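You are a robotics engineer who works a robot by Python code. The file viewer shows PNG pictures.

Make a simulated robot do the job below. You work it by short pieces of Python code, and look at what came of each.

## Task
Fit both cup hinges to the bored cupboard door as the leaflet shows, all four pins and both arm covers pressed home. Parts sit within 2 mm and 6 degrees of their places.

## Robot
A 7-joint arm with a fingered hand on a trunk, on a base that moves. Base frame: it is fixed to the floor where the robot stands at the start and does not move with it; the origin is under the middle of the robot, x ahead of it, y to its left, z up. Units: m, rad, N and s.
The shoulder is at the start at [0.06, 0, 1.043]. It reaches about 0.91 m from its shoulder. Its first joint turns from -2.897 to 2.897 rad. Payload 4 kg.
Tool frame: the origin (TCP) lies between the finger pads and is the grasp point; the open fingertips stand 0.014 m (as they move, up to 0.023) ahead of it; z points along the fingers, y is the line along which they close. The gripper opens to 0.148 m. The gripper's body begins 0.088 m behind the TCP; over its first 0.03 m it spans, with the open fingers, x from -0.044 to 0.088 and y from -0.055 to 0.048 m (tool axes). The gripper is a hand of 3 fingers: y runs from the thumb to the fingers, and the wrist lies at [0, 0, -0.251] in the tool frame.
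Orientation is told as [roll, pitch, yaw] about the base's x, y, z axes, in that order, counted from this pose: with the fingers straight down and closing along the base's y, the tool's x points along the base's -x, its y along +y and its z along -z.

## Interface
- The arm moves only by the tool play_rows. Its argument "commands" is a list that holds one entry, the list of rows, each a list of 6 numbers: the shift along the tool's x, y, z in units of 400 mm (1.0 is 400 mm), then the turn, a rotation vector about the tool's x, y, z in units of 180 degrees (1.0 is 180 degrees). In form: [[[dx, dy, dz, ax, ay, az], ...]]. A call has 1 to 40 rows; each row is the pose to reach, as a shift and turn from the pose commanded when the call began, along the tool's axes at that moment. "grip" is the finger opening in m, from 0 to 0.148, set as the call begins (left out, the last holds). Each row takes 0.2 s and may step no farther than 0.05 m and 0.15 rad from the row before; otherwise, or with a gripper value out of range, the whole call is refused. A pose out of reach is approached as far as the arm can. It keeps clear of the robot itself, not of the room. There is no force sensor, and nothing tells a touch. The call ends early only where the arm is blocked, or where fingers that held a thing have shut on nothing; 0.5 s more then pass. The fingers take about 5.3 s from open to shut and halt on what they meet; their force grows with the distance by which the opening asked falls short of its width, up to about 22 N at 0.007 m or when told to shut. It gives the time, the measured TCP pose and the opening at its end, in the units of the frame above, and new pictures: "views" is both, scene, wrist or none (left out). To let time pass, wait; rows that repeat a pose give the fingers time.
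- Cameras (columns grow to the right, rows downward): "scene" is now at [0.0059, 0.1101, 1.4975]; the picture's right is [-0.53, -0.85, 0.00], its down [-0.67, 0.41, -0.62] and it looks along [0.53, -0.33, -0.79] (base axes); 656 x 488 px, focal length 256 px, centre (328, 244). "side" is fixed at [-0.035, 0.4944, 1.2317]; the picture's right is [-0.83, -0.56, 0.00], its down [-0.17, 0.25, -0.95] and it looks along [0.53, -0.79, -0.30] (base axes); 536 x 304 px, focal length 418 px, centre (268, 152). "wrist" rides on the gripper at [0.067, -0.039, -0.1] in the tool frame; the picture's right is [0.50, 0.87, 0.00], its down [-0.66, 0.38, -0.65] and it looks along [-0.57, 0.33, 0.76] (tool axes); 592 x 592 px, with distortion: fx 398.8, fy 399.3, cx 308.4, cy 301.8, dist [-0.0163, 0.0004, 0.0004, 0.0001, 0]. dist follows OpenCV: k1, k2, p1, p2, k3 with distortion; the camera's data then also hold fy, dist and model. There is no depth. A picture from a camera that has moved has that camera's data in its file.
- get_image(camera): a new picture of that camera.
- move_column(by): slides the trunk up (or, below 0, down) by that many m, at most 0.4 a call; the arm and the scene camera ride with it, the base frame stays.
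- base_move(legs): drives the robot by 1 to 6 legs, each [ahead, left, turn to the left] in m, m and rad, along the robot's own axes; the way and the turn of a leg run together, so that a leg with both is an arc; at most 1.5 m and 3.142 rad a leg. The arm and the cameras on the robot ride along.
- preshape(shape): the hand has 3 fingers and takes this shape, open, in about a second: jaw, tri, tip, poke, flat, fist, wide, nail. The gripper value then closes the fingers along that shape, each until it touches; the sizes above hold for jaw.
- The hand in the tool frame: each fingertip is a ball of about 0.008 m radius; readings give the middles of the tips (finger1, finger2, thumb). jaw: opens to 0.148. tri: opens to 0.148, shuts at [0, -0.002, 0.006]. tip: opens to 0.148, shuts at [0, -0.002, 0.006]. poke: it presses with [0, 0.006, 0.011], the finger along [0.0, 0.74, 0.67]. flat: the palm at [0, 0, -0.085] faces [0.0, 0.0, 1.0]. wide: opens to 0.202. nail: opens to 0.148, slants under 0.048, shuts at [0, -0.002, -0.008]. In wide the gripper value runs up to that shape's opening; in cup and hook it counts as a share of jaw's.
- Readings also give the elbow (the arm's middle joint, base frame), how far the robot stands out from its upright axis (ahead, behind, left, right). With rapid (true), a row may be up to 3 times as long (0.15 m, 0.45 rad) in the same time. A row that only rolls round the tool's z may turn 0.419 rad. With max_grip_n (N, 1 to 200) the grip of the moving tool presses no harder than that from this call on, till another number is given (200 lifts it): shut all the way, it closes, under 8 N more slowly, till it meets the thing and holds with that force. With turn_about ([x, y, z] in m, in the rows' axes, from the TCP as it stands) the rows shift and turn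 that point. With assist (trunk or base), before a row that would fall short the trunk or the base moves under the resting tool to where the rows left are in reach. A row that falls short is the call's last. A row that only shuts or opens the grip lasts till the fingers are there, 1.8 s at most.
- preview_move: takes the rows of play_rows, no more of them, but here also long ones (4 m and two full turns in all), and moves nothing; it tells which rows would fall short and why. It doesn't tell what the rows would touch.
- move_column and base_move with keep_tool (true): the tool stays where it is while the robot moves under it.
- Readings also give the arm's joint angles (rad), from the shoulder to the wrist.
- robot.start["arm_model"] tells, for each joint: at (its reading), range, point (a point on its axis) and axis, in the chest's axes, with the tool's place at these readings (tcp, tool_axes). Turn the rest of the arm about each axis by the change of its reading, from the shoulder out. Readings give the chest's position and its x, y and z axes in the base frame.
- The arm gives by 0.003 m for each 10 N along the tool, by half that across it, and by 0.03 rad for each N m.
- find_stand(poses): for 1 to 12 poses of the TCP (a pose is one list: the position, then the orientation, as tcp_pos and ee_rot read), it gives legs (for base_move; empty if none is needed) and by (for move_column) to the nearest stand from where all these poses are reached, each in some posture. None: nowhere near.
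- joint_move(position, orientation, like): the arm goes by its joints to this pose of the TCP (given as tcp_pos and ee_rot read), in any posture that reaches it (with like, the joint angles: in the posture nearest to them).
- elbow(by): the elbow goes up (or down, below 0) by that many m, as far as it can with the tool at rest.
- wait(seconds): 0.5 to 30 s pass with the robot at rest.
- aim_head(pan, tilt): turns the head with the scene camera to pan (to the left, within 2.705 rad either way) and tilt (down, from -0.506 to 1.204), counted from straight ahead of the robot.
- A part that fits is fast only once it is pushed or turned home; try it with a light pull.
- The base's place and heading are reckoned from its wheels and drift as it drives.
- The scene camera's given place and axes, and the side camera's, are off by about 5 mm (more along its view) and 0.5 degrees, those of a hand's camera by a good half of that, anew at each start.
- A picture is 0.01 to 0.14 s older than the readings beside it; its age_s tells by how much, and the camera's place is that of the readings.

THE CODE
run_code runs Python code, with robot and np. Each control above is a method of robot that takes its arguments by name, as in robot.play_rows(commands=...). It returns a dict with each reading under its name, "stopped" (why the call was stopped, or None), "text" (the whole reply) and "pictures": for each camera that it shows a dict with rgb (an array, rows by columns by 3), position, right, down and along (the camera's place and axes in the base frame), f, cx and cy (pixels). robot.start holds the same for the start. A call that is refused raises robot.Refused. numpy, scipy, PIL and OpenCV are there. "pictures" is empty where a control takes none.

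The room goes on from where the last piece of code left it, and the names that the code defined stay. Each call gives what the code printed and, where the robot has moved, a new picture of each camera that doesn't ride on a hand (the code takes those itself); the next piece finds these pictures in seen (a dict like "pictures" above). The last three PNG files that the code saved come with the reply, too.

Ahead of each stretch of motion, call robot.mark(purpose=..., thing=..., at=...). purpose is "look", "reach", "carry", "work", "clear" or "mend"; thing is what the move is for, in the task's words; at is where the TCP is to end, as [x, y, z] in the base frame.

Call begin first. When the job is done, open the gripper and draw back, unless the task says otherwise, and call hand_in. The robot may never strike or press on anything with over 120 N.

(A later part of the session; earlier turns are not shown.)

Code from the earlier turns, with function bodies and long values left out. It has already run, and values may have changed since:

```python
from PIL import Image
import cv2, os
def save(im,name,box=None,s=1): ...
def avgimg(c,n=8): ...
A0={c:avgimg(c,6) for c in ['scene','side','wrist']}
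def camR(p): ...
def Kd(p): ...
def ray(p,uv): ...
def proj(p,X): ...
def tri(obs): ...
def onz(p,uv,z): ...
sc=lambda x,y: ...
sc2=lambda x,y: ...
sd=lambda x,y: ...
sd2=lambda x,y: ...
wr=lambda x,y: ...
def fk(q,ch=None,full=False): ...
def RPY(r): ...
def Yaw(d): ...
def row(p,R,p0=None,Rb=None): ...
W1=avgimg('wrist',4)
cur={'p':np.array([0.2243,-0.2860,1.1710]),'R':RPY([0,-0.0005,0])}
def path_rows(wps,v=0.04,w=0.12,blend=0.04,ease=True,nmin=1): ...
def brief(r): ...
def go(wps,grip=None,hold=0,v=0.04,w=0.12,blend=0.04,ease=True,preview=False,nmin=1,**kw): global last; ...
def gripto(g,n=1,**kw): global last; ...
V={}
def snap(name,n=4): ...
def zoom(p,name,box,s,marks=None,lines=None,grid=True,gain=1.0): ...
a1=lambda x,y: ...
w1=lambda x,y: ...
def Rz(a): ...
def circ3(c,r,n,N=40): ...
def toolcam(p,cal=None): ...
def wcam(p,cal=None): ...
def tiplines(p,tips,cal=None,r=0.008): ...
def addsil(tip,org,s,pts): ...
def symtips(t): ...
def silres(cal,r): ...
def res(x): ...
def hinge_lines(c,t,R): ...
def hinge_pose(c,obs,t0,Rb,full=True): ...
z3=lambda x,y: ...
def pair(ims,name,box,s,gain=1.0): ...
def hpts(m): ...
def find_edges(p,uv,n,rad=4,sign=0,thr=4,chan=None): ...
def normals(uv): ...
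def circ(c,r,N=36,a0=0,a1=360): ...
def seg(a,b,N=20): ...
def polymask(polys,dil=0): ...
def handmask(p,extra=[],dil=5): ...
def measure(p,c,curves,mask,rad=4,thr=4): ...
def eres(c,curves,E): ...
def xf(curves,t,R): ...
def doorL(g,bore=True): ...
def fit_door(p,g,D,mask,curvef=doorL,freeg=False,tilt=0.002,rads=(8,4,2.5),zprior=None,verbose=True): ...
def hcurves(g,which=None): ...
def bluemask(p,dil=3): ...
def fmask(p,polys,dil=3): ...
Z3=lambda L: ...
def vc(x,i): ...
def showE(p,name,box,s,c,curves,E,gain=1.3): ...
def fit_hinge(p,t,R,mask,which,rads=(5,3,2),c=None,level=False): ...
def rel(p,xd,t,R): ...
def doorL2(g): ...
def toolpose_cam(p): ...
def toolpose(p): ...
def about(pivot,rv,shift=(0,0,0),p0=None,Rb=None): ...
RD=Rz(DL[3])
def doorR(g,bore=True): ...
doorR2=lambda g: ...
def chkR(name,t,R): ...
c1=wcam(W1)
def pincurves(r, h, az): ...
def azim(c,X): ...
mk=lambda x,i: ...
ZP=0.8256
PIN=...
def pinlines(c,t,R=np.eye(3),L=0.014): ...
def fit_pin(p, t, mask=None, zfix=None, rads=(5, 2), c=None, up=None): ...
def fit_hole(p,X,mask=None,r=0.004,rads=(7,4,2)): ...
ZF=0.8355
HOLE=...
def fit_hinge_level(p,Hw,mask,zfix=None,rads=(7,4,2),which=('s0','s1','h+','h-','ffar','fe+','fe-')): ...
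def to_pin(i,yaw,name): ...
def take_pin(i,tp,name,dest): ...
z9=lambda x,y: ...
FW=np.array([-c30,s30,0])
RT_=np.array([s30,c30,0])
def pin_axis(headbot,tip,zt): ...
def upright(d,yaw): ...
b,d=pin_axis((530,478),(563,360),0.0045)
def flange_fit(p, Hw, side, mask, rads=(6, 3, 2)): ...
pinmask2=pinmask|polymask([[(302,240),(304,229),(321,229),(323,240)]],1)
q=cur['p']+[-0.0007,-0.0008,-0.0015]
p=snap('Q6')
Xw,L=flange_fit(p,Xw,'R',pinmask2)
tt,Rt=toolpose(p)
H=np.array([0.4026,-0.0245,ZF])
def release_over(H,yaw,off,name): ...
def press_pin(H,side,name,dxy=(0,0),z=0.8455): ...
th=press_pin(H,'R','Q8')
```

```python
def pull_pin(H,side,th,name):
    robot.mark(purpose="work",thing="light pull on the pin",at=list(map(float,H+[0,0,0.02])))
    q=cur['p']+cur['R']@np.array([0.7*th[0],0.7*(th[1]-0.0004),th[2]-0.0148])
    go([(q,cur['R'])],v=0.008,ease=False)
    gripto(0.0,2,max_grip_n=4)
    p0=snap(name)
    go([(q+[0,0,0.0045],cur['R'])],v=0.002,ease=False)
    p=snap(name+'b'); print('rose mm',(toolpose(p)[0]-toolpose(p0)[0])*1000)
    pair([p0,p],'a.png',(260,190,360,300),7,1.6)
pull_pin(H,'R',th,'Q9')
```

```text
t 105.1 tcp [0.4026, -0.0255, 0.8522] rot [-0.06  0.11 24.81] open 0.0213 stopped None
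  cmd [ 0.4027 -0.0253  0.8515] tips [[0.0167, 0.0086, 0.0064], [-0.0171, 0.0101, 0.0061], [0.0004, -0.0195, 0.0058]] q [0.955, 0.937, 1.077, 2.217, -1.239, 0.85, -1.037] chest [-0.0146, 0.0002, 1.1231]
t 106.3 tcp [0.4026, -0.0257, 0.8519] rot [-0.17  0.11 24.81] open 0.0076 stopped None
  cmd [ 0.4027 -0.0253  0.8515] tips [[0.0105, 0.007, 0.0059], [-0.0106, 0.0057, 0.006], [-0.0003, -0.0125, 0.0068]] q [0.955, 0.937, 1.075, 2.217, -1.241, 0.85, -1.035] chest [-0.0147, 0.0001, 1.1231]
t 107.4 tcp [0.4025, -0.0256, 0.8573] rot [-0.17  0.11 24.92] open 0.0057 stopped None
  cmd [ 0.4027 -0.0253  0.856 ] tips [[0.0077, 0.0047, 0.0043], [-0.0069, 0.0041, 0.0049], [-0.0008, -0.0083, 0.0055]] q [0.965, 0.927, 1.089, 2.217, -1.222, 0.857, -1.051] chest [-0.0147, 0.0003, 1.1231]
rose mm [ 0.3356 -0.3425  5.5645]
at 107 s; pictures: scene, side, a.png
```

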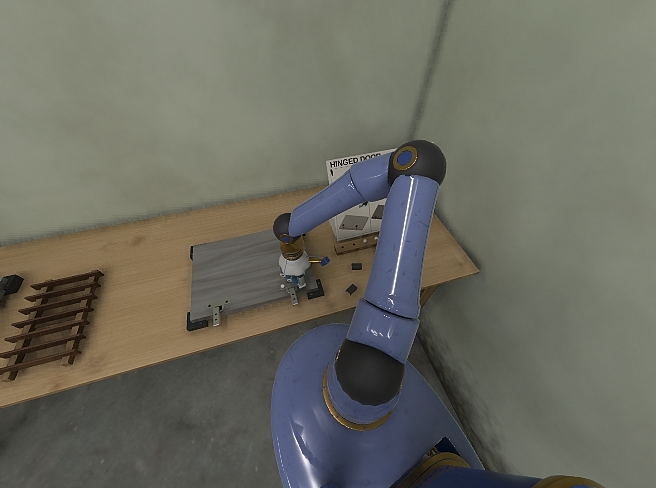

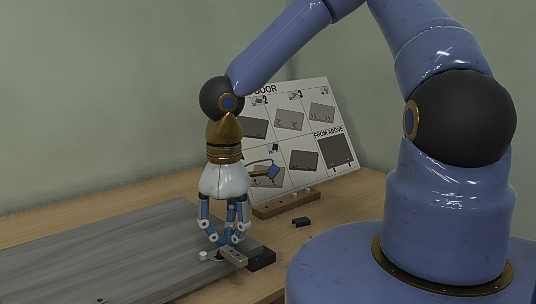

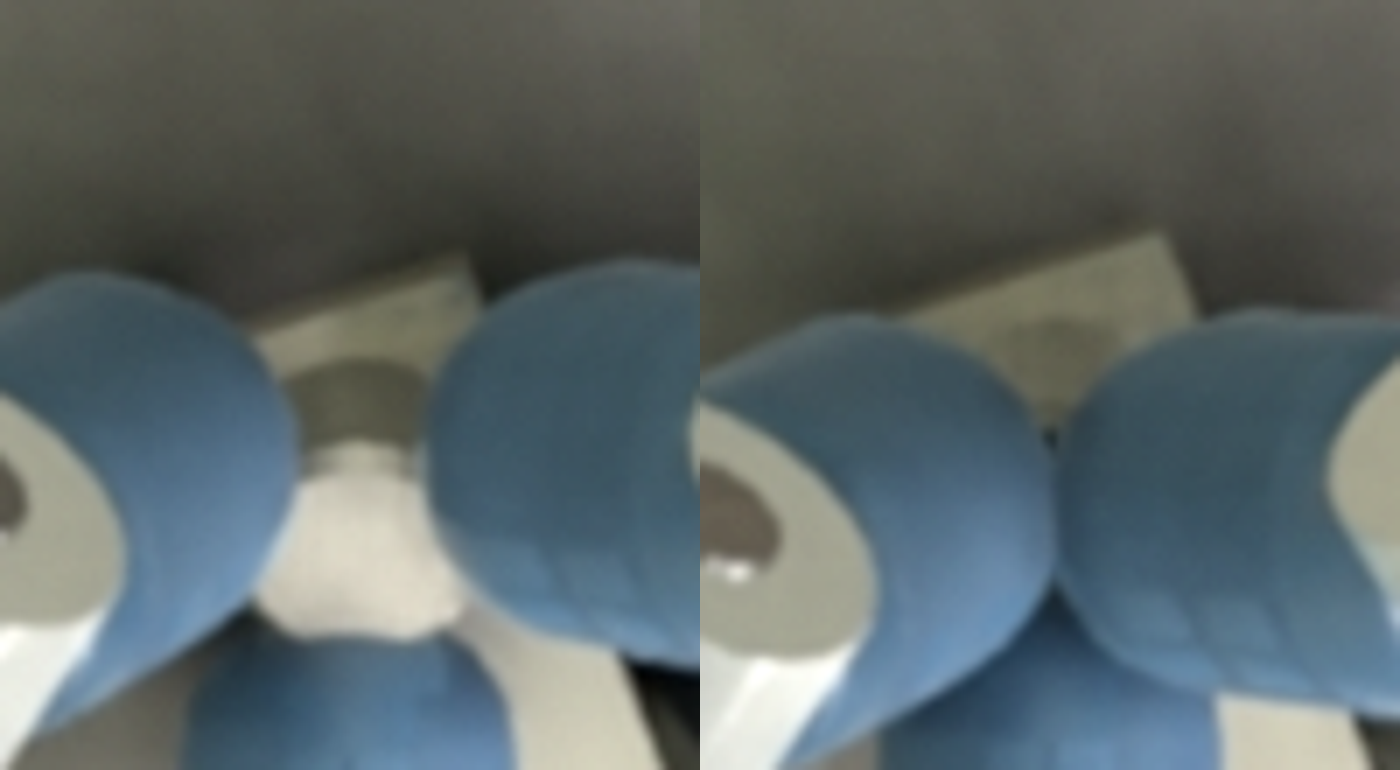

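```python
cP=wcam(V['P1']); cQ=wcam(V['Q1'])
BL,e=tri([(cP,np.array([443,493])/1.8),(cQ,np.array([190+303/4.5,170+798/4.5])),(c1,np.array([377,433])/1.6)]); print(BL,e)
ex=RD@np.array([0,1,0]); ey=-RD[:,0]*np.sin(np.radians(32))+np.array([0,0,np.cos(np.radians(32))])
def rectify(p,c,x0,x1,y0,y1,res,gain=1.3):
    X,Y=np.meshgrid(np.arange(x0,x1,res)+res/2,np.arange(y1,y0,-res)-res/2)
    uv=proj(c,BL+X.reshape(-1,1)*ex+Y.reshape(-1,1)*ey).reshape(*X.shape,2).astype(np.float32)-0.5
    return np.clip(cv2.remap(np.asarray(p['rgb']),uv[...,0],uv[...,1],cv2.INTER_CUBIC)*gain,0,255).astype(np.uint8)
Image.fromarray(np.vstack([rectify(A0['side'],A0['side'],0,0.44,0,0.16,0.00035),rectify(W1,c1,0,0.44,0,0.16,0.00035,1.1)])).save('a.png')
Image.fromarray(rectify(V['P1'],cP,0.06,0.13,0.015,0.075,0.00006,1.5)).save('b.png')
```

```text
[ 0.5109 -0.2457  0.8048] [array([ 3.7, -9.7]), array([-2.5,  2.4]), array([-0.8,  2.4])]
at 107 s; pictures: a.png, b.png
```

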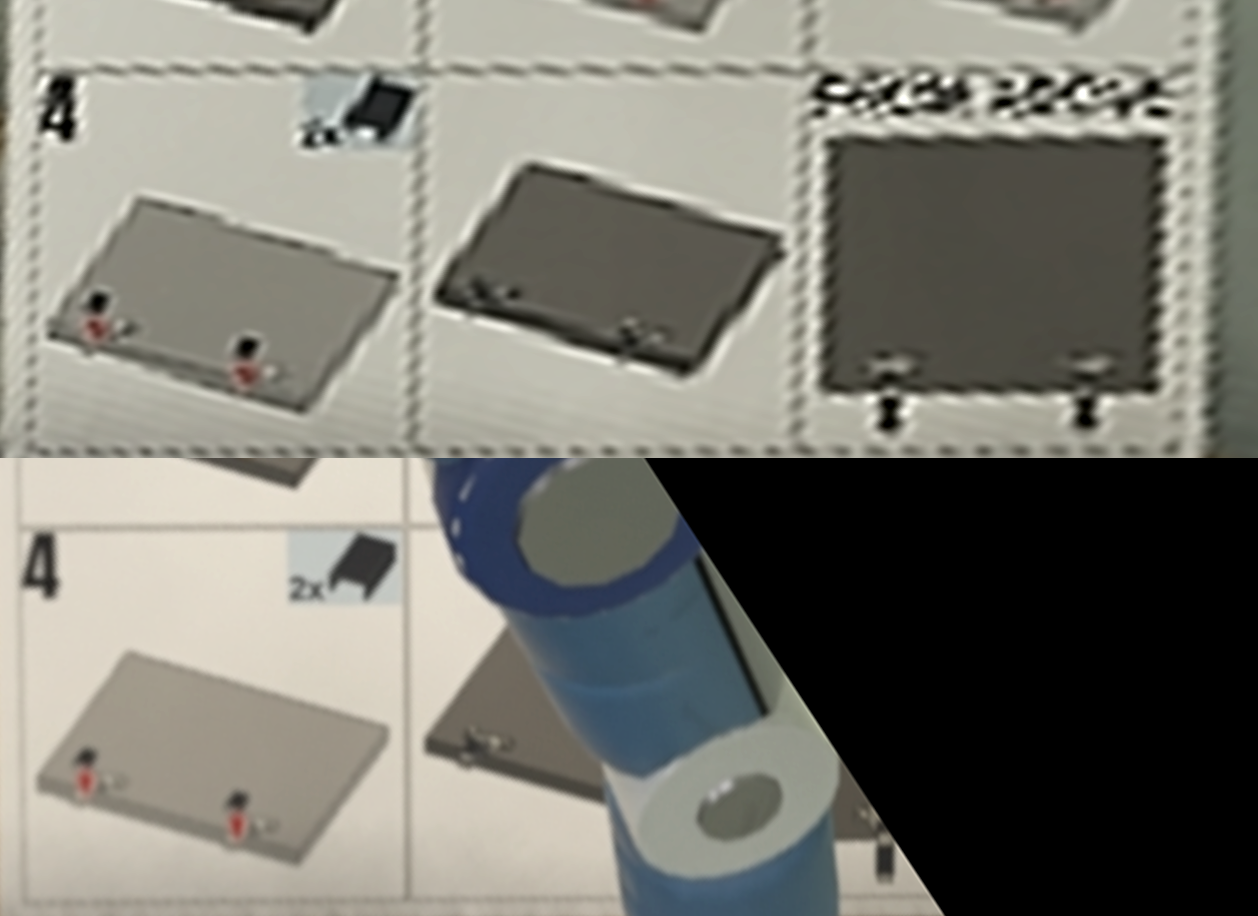

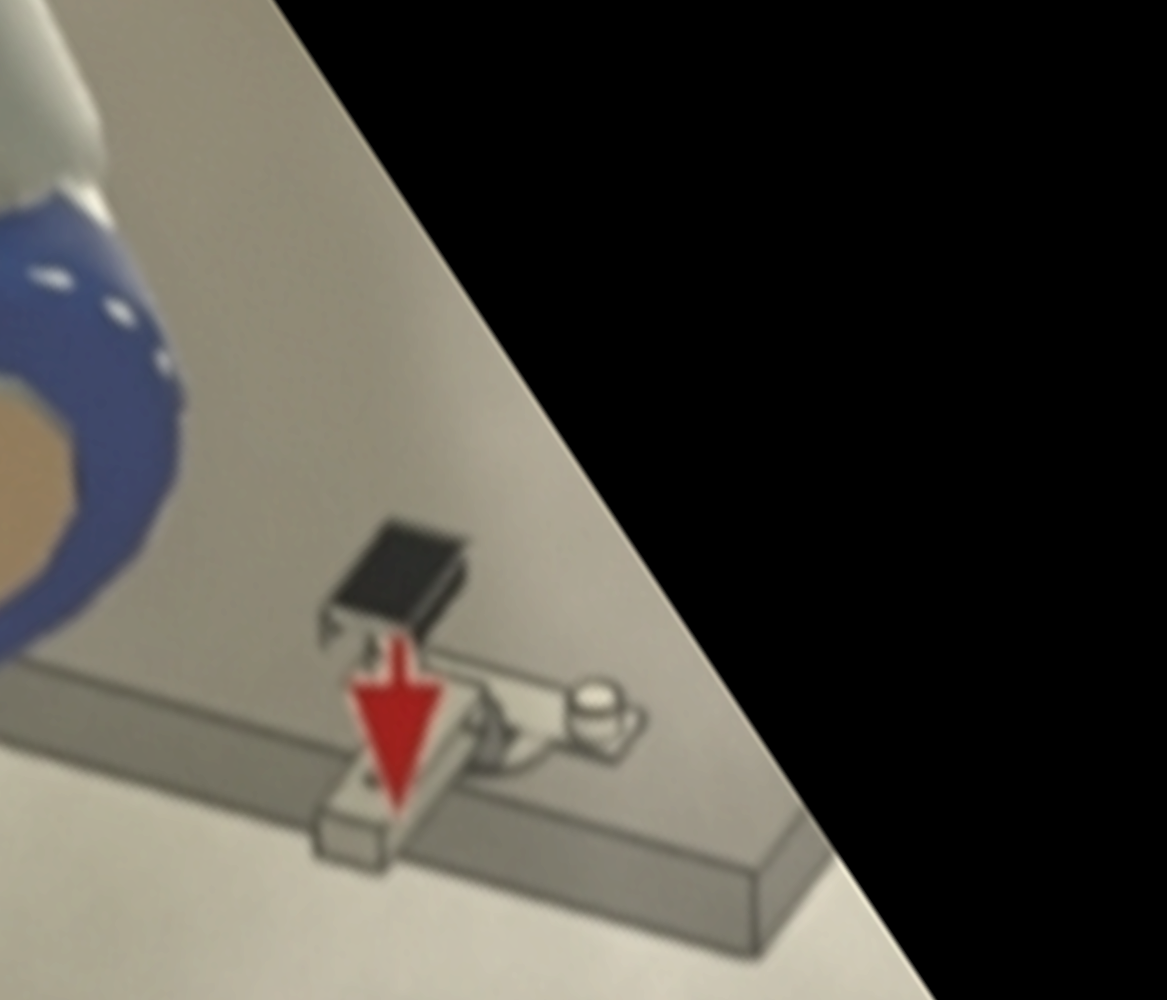

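```python
robot.mark(purpose="reach",thing="third pin",at=list(map(float,PIN[2]+[0,0,0.0065])))
def to_pin(i,yaw,name,dz=0.010):
    go([(np.r_[cur['p'][:2],0.895],cur['R']),(PIN[i]+[-0.003,0.01,0.062],Yaw(yaw)),(PIN[i]+[0.0003,-0.0005,dz],Yaw(yaw))],v=0.04,blend=0.025,grip=0.024,max_grip_n=8)
    p=snap(name); tt,Rt=toolpose(p)
    X,tp=fit_pin(p,Rt.T@(PIN[i]-tt),fmask(p,[],1),zfix=ZP,rads=(7,4,2)); zoom(p,'a.png',(0,0,592,592),1.8,lines=pinlines(wcam(p),X)); print('off',(tt-cur['p'])*1000); return tp
tp=to_pin(2,25,'S1')
```

```text
t 110.1 tcp [0.441, -0.3271, 0.8336] rot [ 0.06  0.23 24.87] open 0.0244 stopped None
  cmd [ 0.4411 -0.3269  0.8356] tips [[0.017, 0.0096, 0.0065], [-0.0167, 0.0106, 0.0052], [0.0004, -0.0202, 0.0054]] q [1.337, 1.199, 1.031, 1.59, -1.154, 1.068, -1.967] chest [-0.0146, 0.0001, 1.1235]
pin world [ 0.4401 -0.3271  0.8256] tool [ 0.0958 -0.7125  6.8608] mad 0.47 {'top': 18, 'bot': 14}
off [-1.1481  0.4902 -3.1684]
at 110 s; pictures: scene, side, a.png
```

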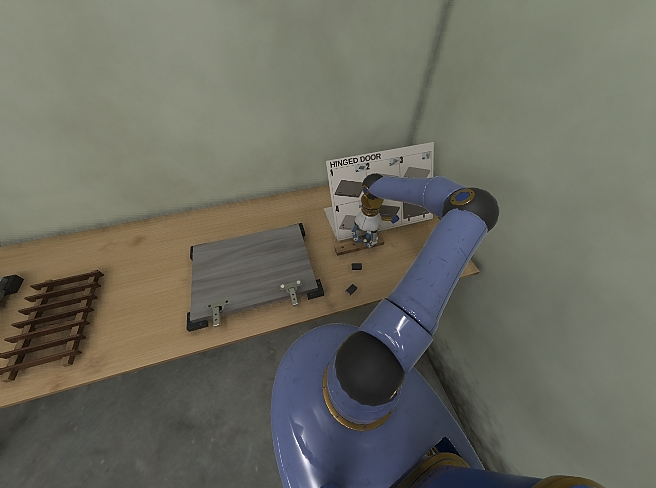

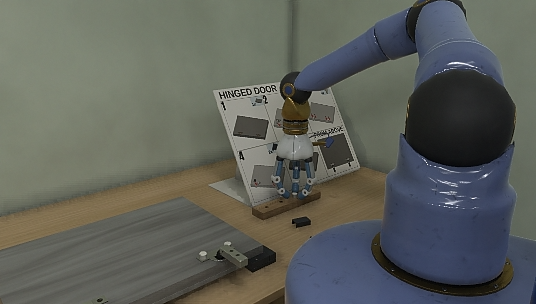

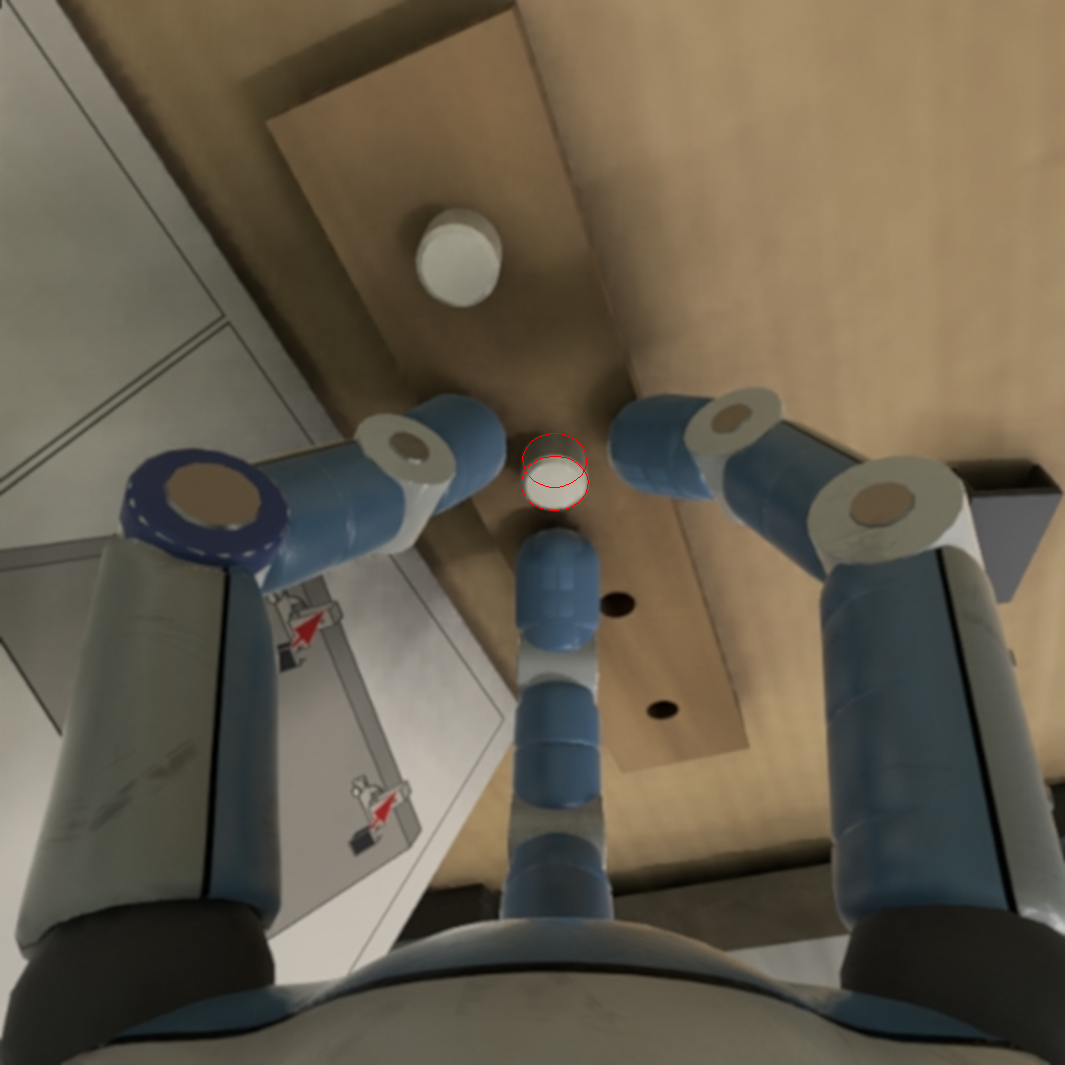

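```python
X,_=fit_pin(V['S1'],toolpose(V['S1'])[1].T@(PIN[3]-toolpose(V['S1'])[0]),None,zfix=ZP,rads=(7,4,2))
def take_pin(i,tp,name,dest):
    go([(cur['p']+cur['R']@np.array([0.8*(tp[0]+0.0001),0.8*(tp[1]-0.0004),tp[2]-0.0066]),cur['R'])],ease=False)
    p=snap(name+'b'); X,tp=fit_pin(p,np.array([0,0,0.007]),fmask(p,[],1),zfix=ZP,rads=(7,4,2))
    zoom(p,'a.png',(190,170,430,390),4.5,lines=pinlines(wcam(p),X))
    if np.hypot(tp[0]+0.0001,tp[1]-0.0004)>0.0013 or tp[2]>0.0077: print('not centred'); return tp
    gripto(0.0,3,max_grip_n=8)
    robot.mark(purpose="carry",thing="pin to its hole in the hinge",at=list(map(float,HOLE[dest]+[0,0,0.019])))
    go([(cur['p']+[0,0,0.031],cur['R'])],v=0.006)
    p=snap(name+'c'); fit_hole(p,PIN[i]-[0,0,0.008],r=0.0044); zoom(p,'b.png',(250,190,370,310),9,gain=1.4)
tp=take_pin(2,tp,'S1','LR')
```

```text
pin world [ 0.4286 -0.3702  0.8255] tool [ 28.6983 -34.886    7.0177] mad 0.71 {'top': 18, 'bot': 7}
t 110.5 tcp [0.4389, -0.328, 0.8344] rot [-0.06  0.23 24.87] open 0.0244 stopped None
  cmd [ 0.4413 -0.3278  0.8353] tips [[0.017, 0.0096, 0.0065], [-0.0167, 0.0106, 0.0052], [0.0004, -0.0202, 0.0054]] q [1.339, 1.197, 1.031, 1.592, -1.155, 1.068, -1.965] chest [-0.0146, 0.0001, 1.1235]
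pin world [ 0.4395 -0.3276  0.8256] tool [-0.4255 -0.4735  7.5497] mad 0.5 {'top': 18, 'bot': 13}
t 112.1 tcp [0.439, -0.328, 0.8345] rot [-0.11  0.23 24.81] open 0.0078 stopped None
  cmd [ 0.4413 -0.3278  0.8353] tips [[0.0092, 0.0044, 0.0058], [-0.0099, 0.005, 0.006], [0.0006, -0.0118, 0.0059]] q [1.339, 1.197, 1.031, 1.592, -1.155, 1.068, -1.965] chest [-0.0146, 0.0001, 1.1235]
t 113.8 tcp [0.4397, -0.3283, 0.8669] rot [-0.11  0.23 24.81] open 0.0094 stopped None
  cmd [ 0.4413 -0.3278  0.8663] tips [[0.0086, 0.0057, 0.0065], [-0.0097, 0.0059, 0.0058], [0.0001, -0.0127, 0.0053]] q [1.354, 1.14, 1.068, 1.595, -1.103, 1.11, -1.99] chest [-0.0146, 0.0001, 1.1235]
hole world [ 0.4403 -0.3277  0.8176] r 4.38 tool [-0.6782  0.2532 48.6759] mad 0.17 28
at 114 s; pictures: scene, side, a.png, b.png
```

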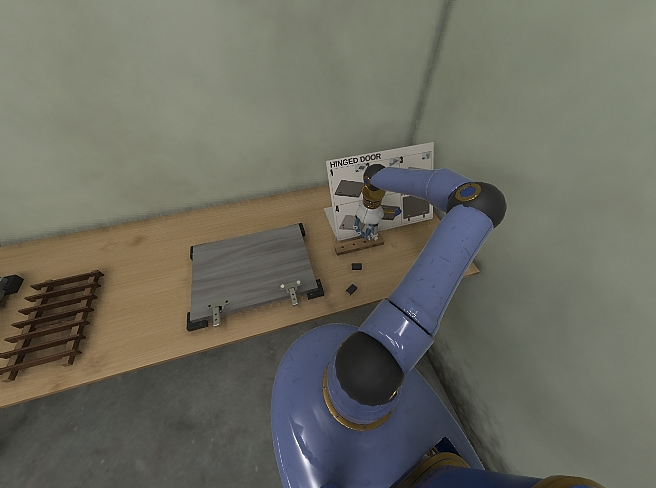

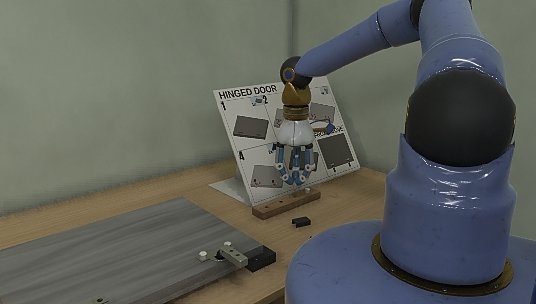

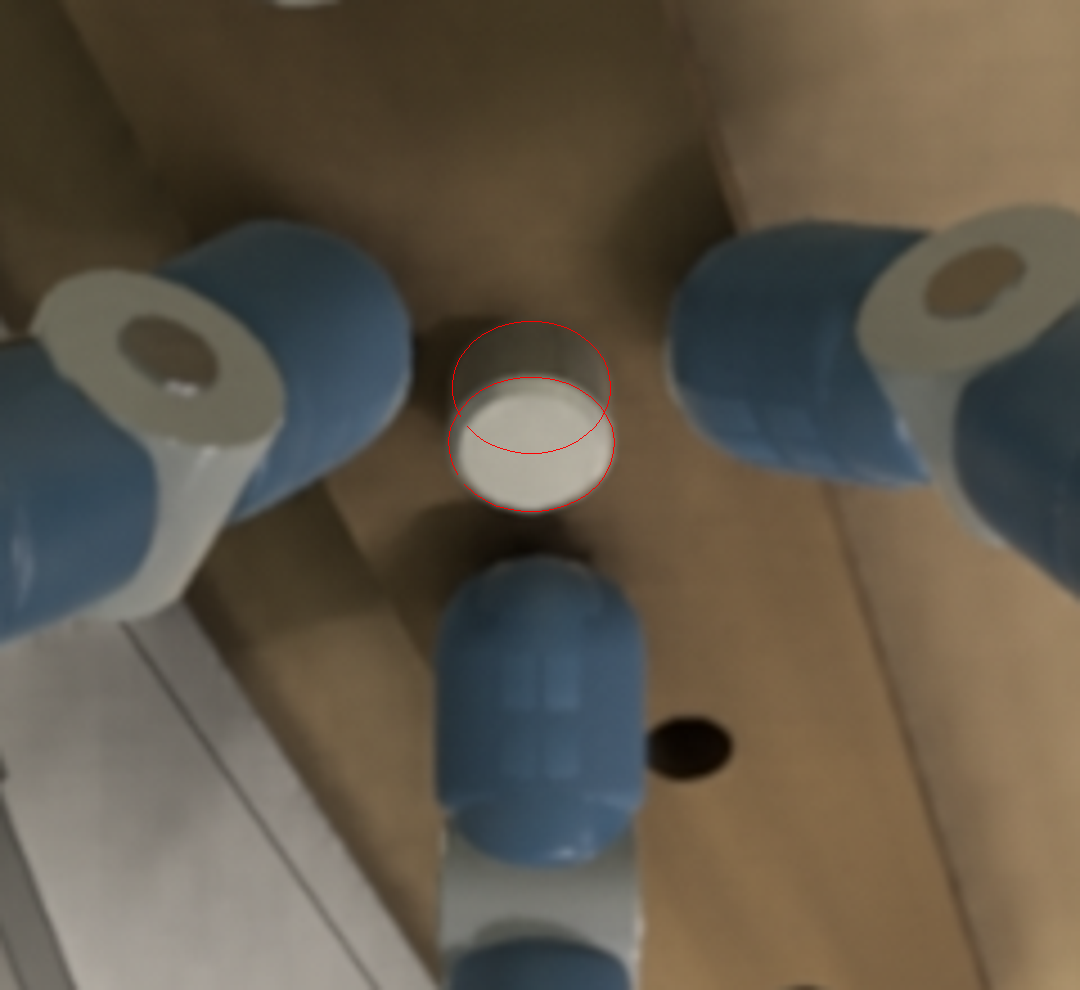

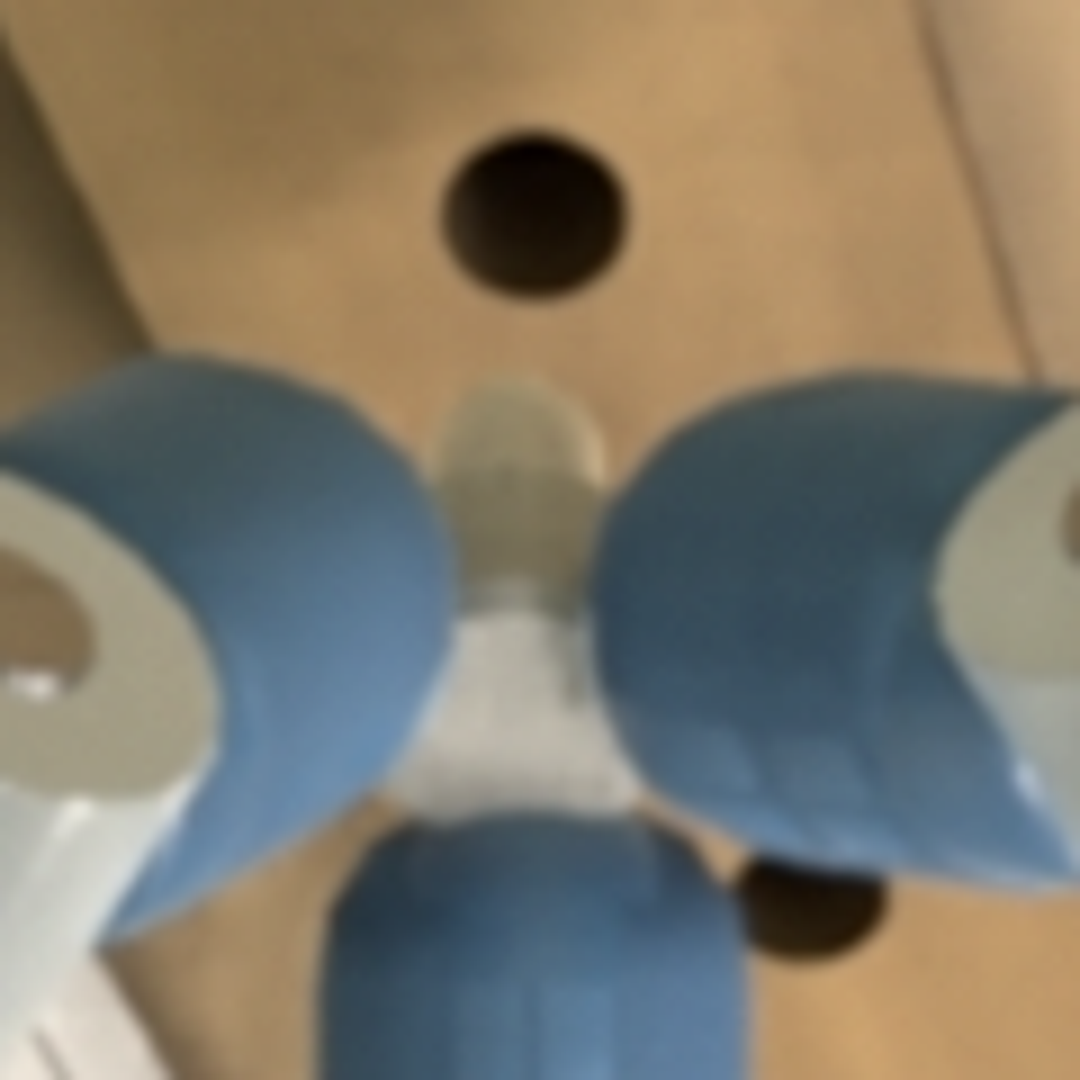

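```python
b,d=pin_axis((518,462),(520,372),0.0075)
H=HOLE['LR']; Rp=Yaw(25); off=np.array([-0.001,0,0])
pt=H+[0,0,0.011]-Rp@b-off
go([(cur['p']+[0,0.025,0.02],Yaw(25)),(pt+[0.0,-0.015,0.012],Rp),(pt,Rp)],v=0.038,blend=0.02)
p=snap('S2'); Xw,L=flange_fit(p,H,'R',pinmask2,rads=(8,4,2)); tt,Rt=toolpose(p); print('tip-hole',(tt+Rt@b-Xw)*1000,'off',(tt-cur['p'])*1000)
zoom(p,'b.png',(250,190,370,310),9,gain=1.4,lines=L)
```

```text
head bottom [-0.534  -0.6484 15.5   ] tip [-0.2384 -0.76   29.5   ] lean right/forward deg [ 0.2092 -1.2756]
t 117.5 tcp [0.4622, 0.1959, 0.8768] rot [-0.11  0.34 24.75] open 0.0094 stopped None
  cmd [0.4635 0.1966 0.876 ] tips [[0.0086, 0.0057, 0.0065], [-0.0097, 0.0059, 0.0058], [0.0, -0.0128, 0.0058]] q [0.321, 1.049, 1.1, 1.824, -1.107, 1.045, -0.761] chest [-0.0145, 0.0003, 1.1234]
hole [0.462  0.1977] {'e': 10, 'f': 5, 'n': 9, 'h': 19} tool [-0.651   0.6821 40.0412]
tip-hole [ 0.274  -1.4432 10.5455] off [-1.6237  0.3708 -0.4549]
at 117 s; pictures: scene, side, b.png
```

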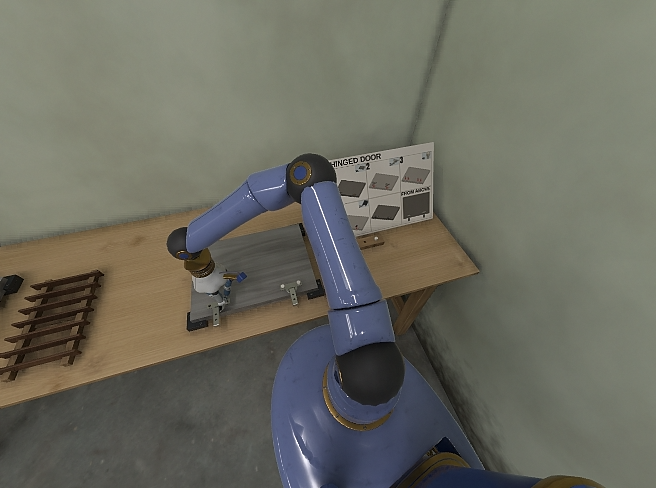

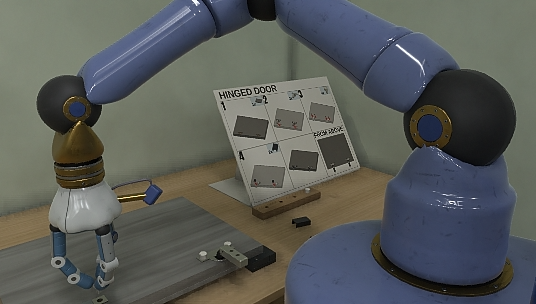

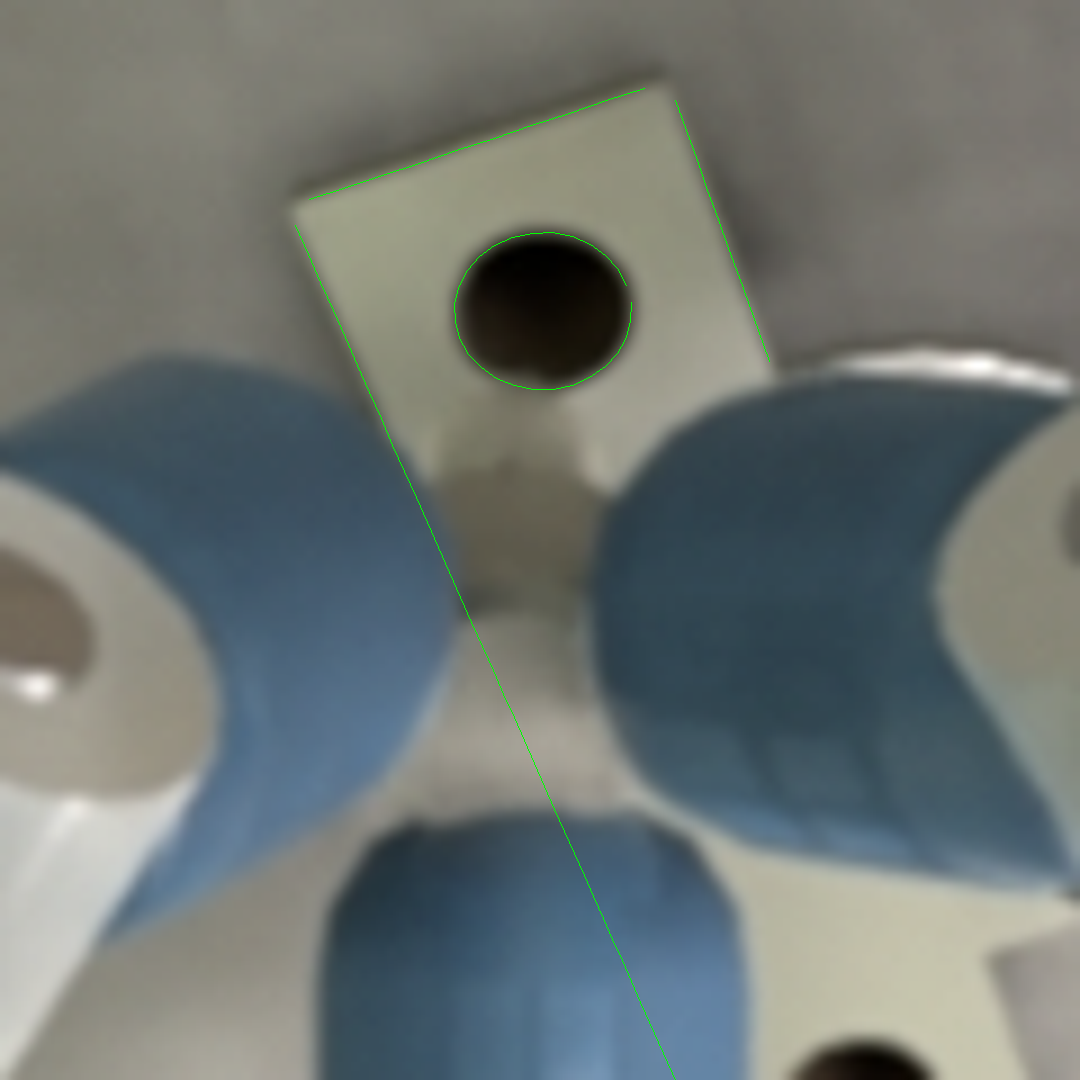

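```python
b,d=pin_axis((515,462),(513,371),0.0075)
def insert_pin(b,Xw,side,name):
    p=V[name]; tt,Rt=toolpose(p); e=tt+Rt@b-Xw
    go([(cur['p']-[0.9*e[0],0.9*e[1],e[2]-0.002],cur['R'])],v=0.005,ease=False)
    p=snap(name+'m'); Xw,L=flange_fit(p,Xw,side,pinmask2); tt,Rt=toolpose(p); e=tt+Rt@b-Xw; print('tip-hole',e*1000,'off',(tt-cur['p'])*1000)
    zoom(p,'a.png',(250,190,370,310),9,gain=1.4,lines=L)
    if np.hypot(*e[:2])>0.0017: return Xw
    robot.mark(purpose="work",thing="pin into its hole",at=list(map(float,Xw+[0,0,0.019])))
    q=cur['p']-[0.65*e[0],0.65*e[1],0]
    go([(q-[0,0,0.001],cur['R']),(q-[0,0,e[2]+0.0065],cur['R'])],v=0.002,ease=False,blend=0)
    p=snap(name+'n'); Xw2,L=flange_fit(p,Xw,side,pinmask2); tt,Rt=toolpose(p); e=tt+Rt@b-Xw2; print('tip-hole',e*1000,'off',(tt-cur['p'])*1000)
    zoom(p,'b.png',(250,190,370,310),9,gain=1.4,lines=L); return Xw
Xw=insert_pin(b,Xw,'R','S2')
```

```text
head bottom [-0.5937 -0.7515 15.5   ] tip [-0.3478 -1.0481 29.5   ] lean right/forward deg [-0.5478 -1.4778]
t 118.4 tcp [0.4615, 0.1986, 0.8679] rot [-0.06  0.23 24.81] open 0.0069 stopped None
  cmd [0.4631 0.1981 0.8675] tips [[0.0097, 0.0048, 0.0058], [-0.0099, 0.0049, 0.006], [-0.0001, -0.0125, 0.0071]] q [0.311, 1.061, 1.084, 1.82, -1.119, 1.031, -0.754] chest [-0.0145, 0.0003, 1.1234]
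hole [0.4628 0.1977] {'e': 10, 'f': 2, 'n': 7, 'h': 13} tool [-0.1851 -0.8349 32.315 ]
tip-hole [ 0.2446 -0.1183  2.8147] off [-0.6863  0.3591  0.36  ]
t 119.7 tcp [0.4621, 0.1981, 0.8636] rot [-0.11  0.17 24.81] open 0.0104 stopped None
  cmd [0.4629 0.1982 0.8581] tips [[0.0097, 0.0047, 0.005], [-0.011, 0.005, 0.0059], [-0.0009, -0.0124, 0.0063]] q [0.302, 1.07, 1.07, 1.819, -1.129, 1.021, -0.749] chest [-0.0159, -0.0009, 1.1233]
hole [0.4623 0.1975] {'e': 10, 'f': 0, 'n': 5, 'h': 2} tool [ 0.2696 -1.0995 26.0249]
tip-hole [ 0.5338  0.2985 -3.4765] off [-0.8046  0.4703  3.3825]
at 120 s; pictures: scene, side, a.png, b.png
```

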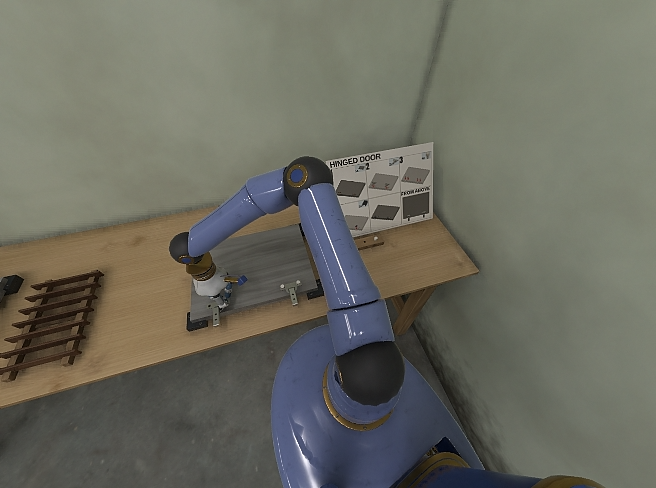

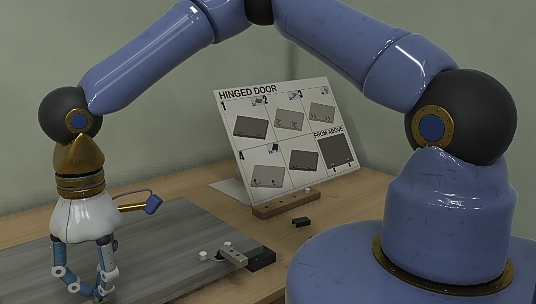

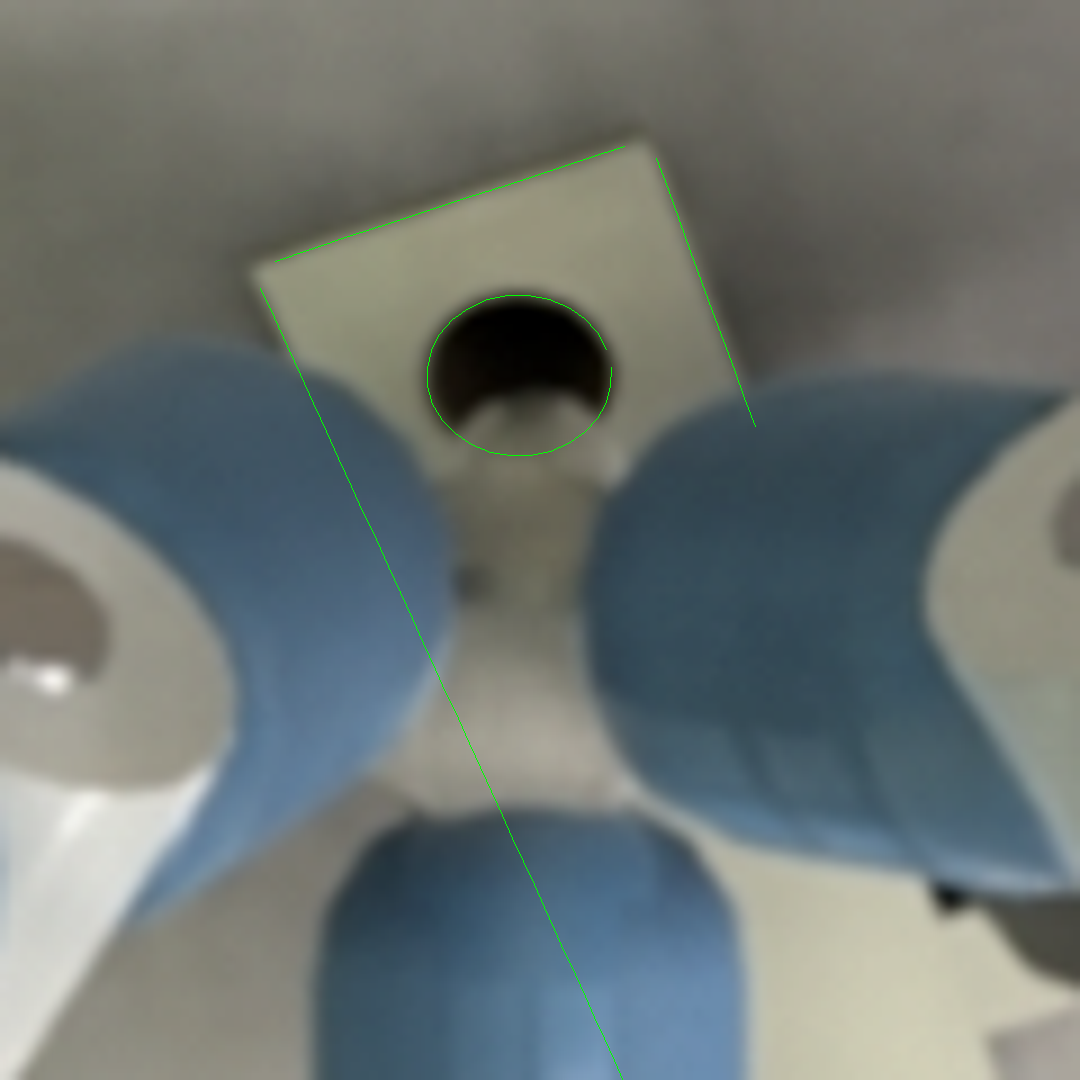

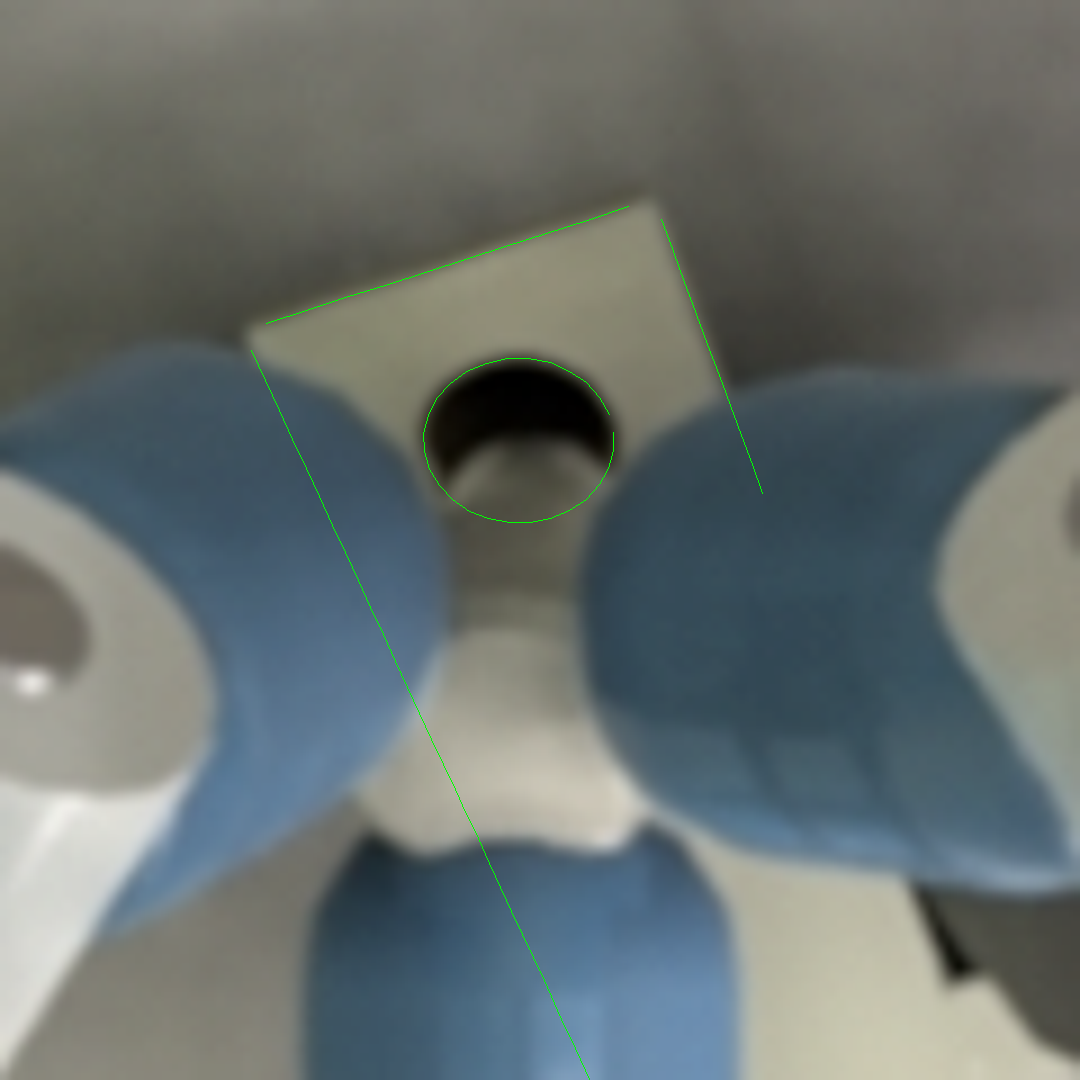

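```python
robot.mark(purpose="mend",thing="third pin, off the rim into its hole",at=list(map(float,Xw+[0,0,0.019])))
q=cur['p']+[0,0,0.0045]
go([(q,cur['R']),(q+cur['R']@(-FW*0.0021-RT_*0.0004),cur['R'])],v=0.003,ease=False,blend=0)
p=snap('S3'); Xw,L=flange_fit(p,Xw,'R',pinmask2); tt,Rt=toolpose(p); print('off',(tt-cur['p'])*1000)
zoom(p,'b.png',(250,190,370,310),9,gain=1.4,lines=L)
```

```text
t 120.8 tcp [0.4624, 0.1964, 0.8638] rot [-0.11  0.23 24.81] open 0.0103 stopped None
  cmd [0.462  0.1962 0.8626] tips [[0.0085, 0.0048, 0.0058], [-0.011, 0.005, 0.0059], [-0.0009, -0.0124, 0.0063]] q [0.309, 1.065, 1.072, 1.822, -1.126, 1.021, -0.752] chest [-0.0154, -0.0006, 1.1232]
hole [0.4629 0.197 ] {'e': 9, 'f': 0, 'n': 5, 'h': 0} tool [-0.5417  0.4561 27.4025]
off [0.6416 0.2201 0.2648]
at 121 s; pictures: scene, side, b.png
```

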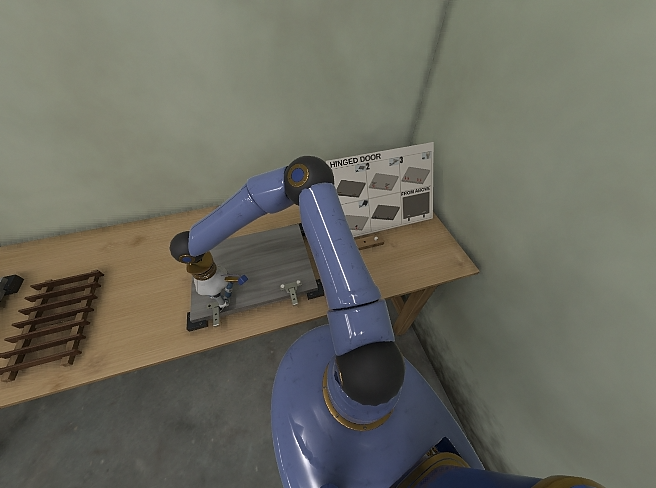

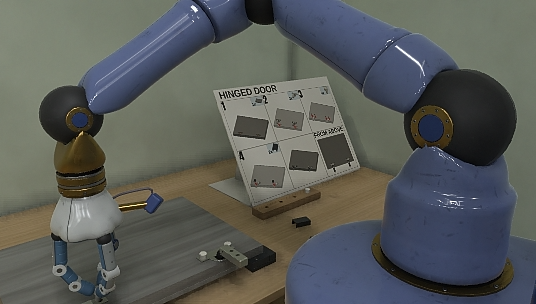

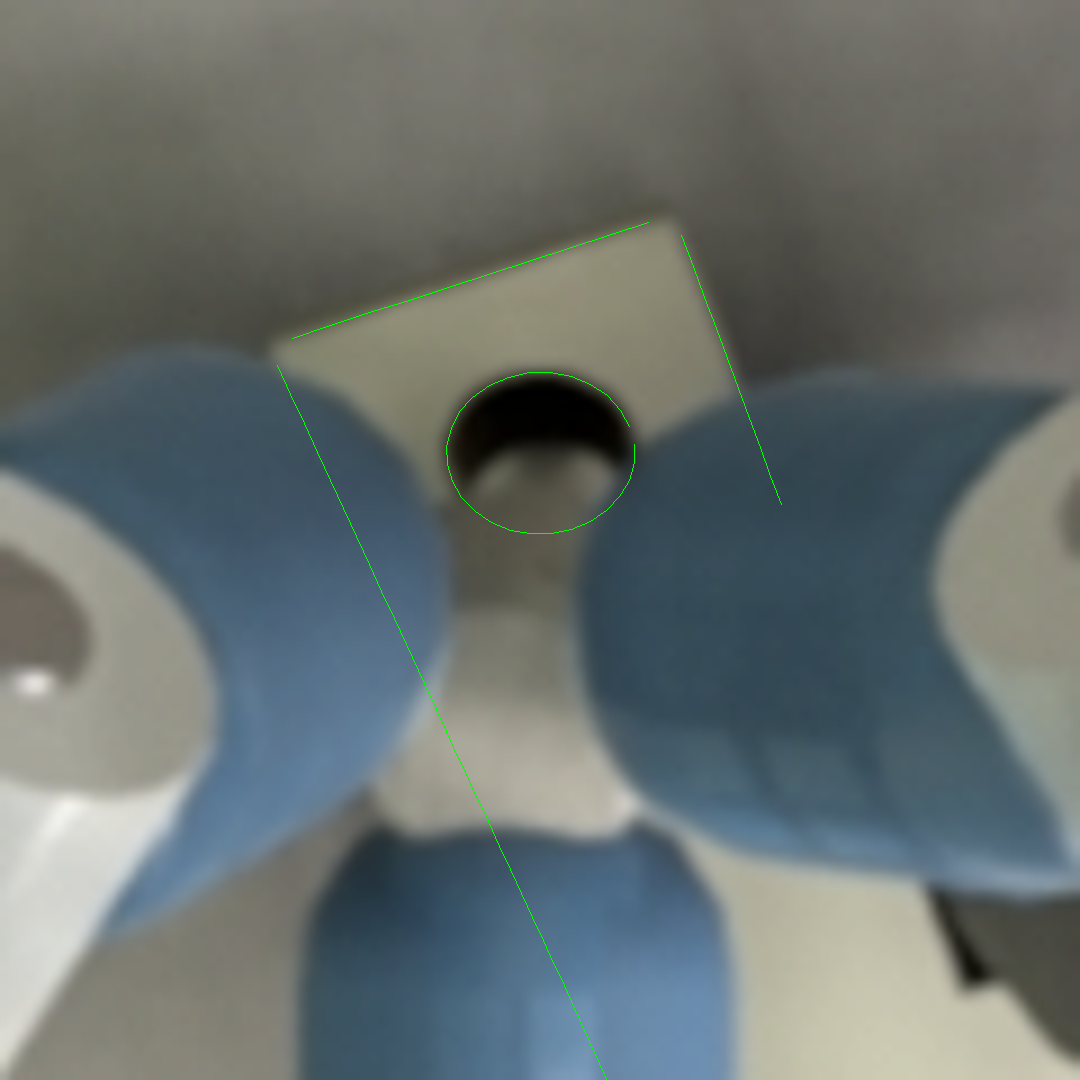

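```python
q=cur['p']+[0,0,0.0025]
go([(q,cur['R']),(q+cur['R']@(-FW*0.0016-RT_*0.0003),cur['R'])],v=0.0025,ease=False,blend=0)
p=snap('S4'); Xw,L=flange_fit(p,Xw,'R',pinmask2); tt,Rt=toolpose(p); print('off',(tt-cur['p'])*1000)
zoom(p,'b.png',(250,190,370,310),9,gain=1.6,lines=L); zoom(avgimg('side',6),'c.png',(60,254,130,304),16,gain=1.4)
```

```text
t 121.7 tcp [0.4608, 0.1938, 0.865] rot [-0.23  0.23 24.75] open 0.0073 stopped None
  cmd [0.4613 0.1947 0.8651] tips [[0.0072, 0.0035, 0.0041], [-0.0071, 0.0028, 0.0051], [-0.0001, -0.0094, 0.0054]] q [0.316, 1.056, 1.073, 1.834, -1.124, 1.018, -0.75] chest [-0.0162, -0.0002, 1.1224]
hole [0.4629 0.1978] {'e': 8, 'f': 0, 'n': 3, 'h': 0} tool [-3.6055  2.6862 29.0121]
off [-0.5357 -0.7673 -0.6073]
at 122 s; pictures: scene, side, b.png, c.png
```

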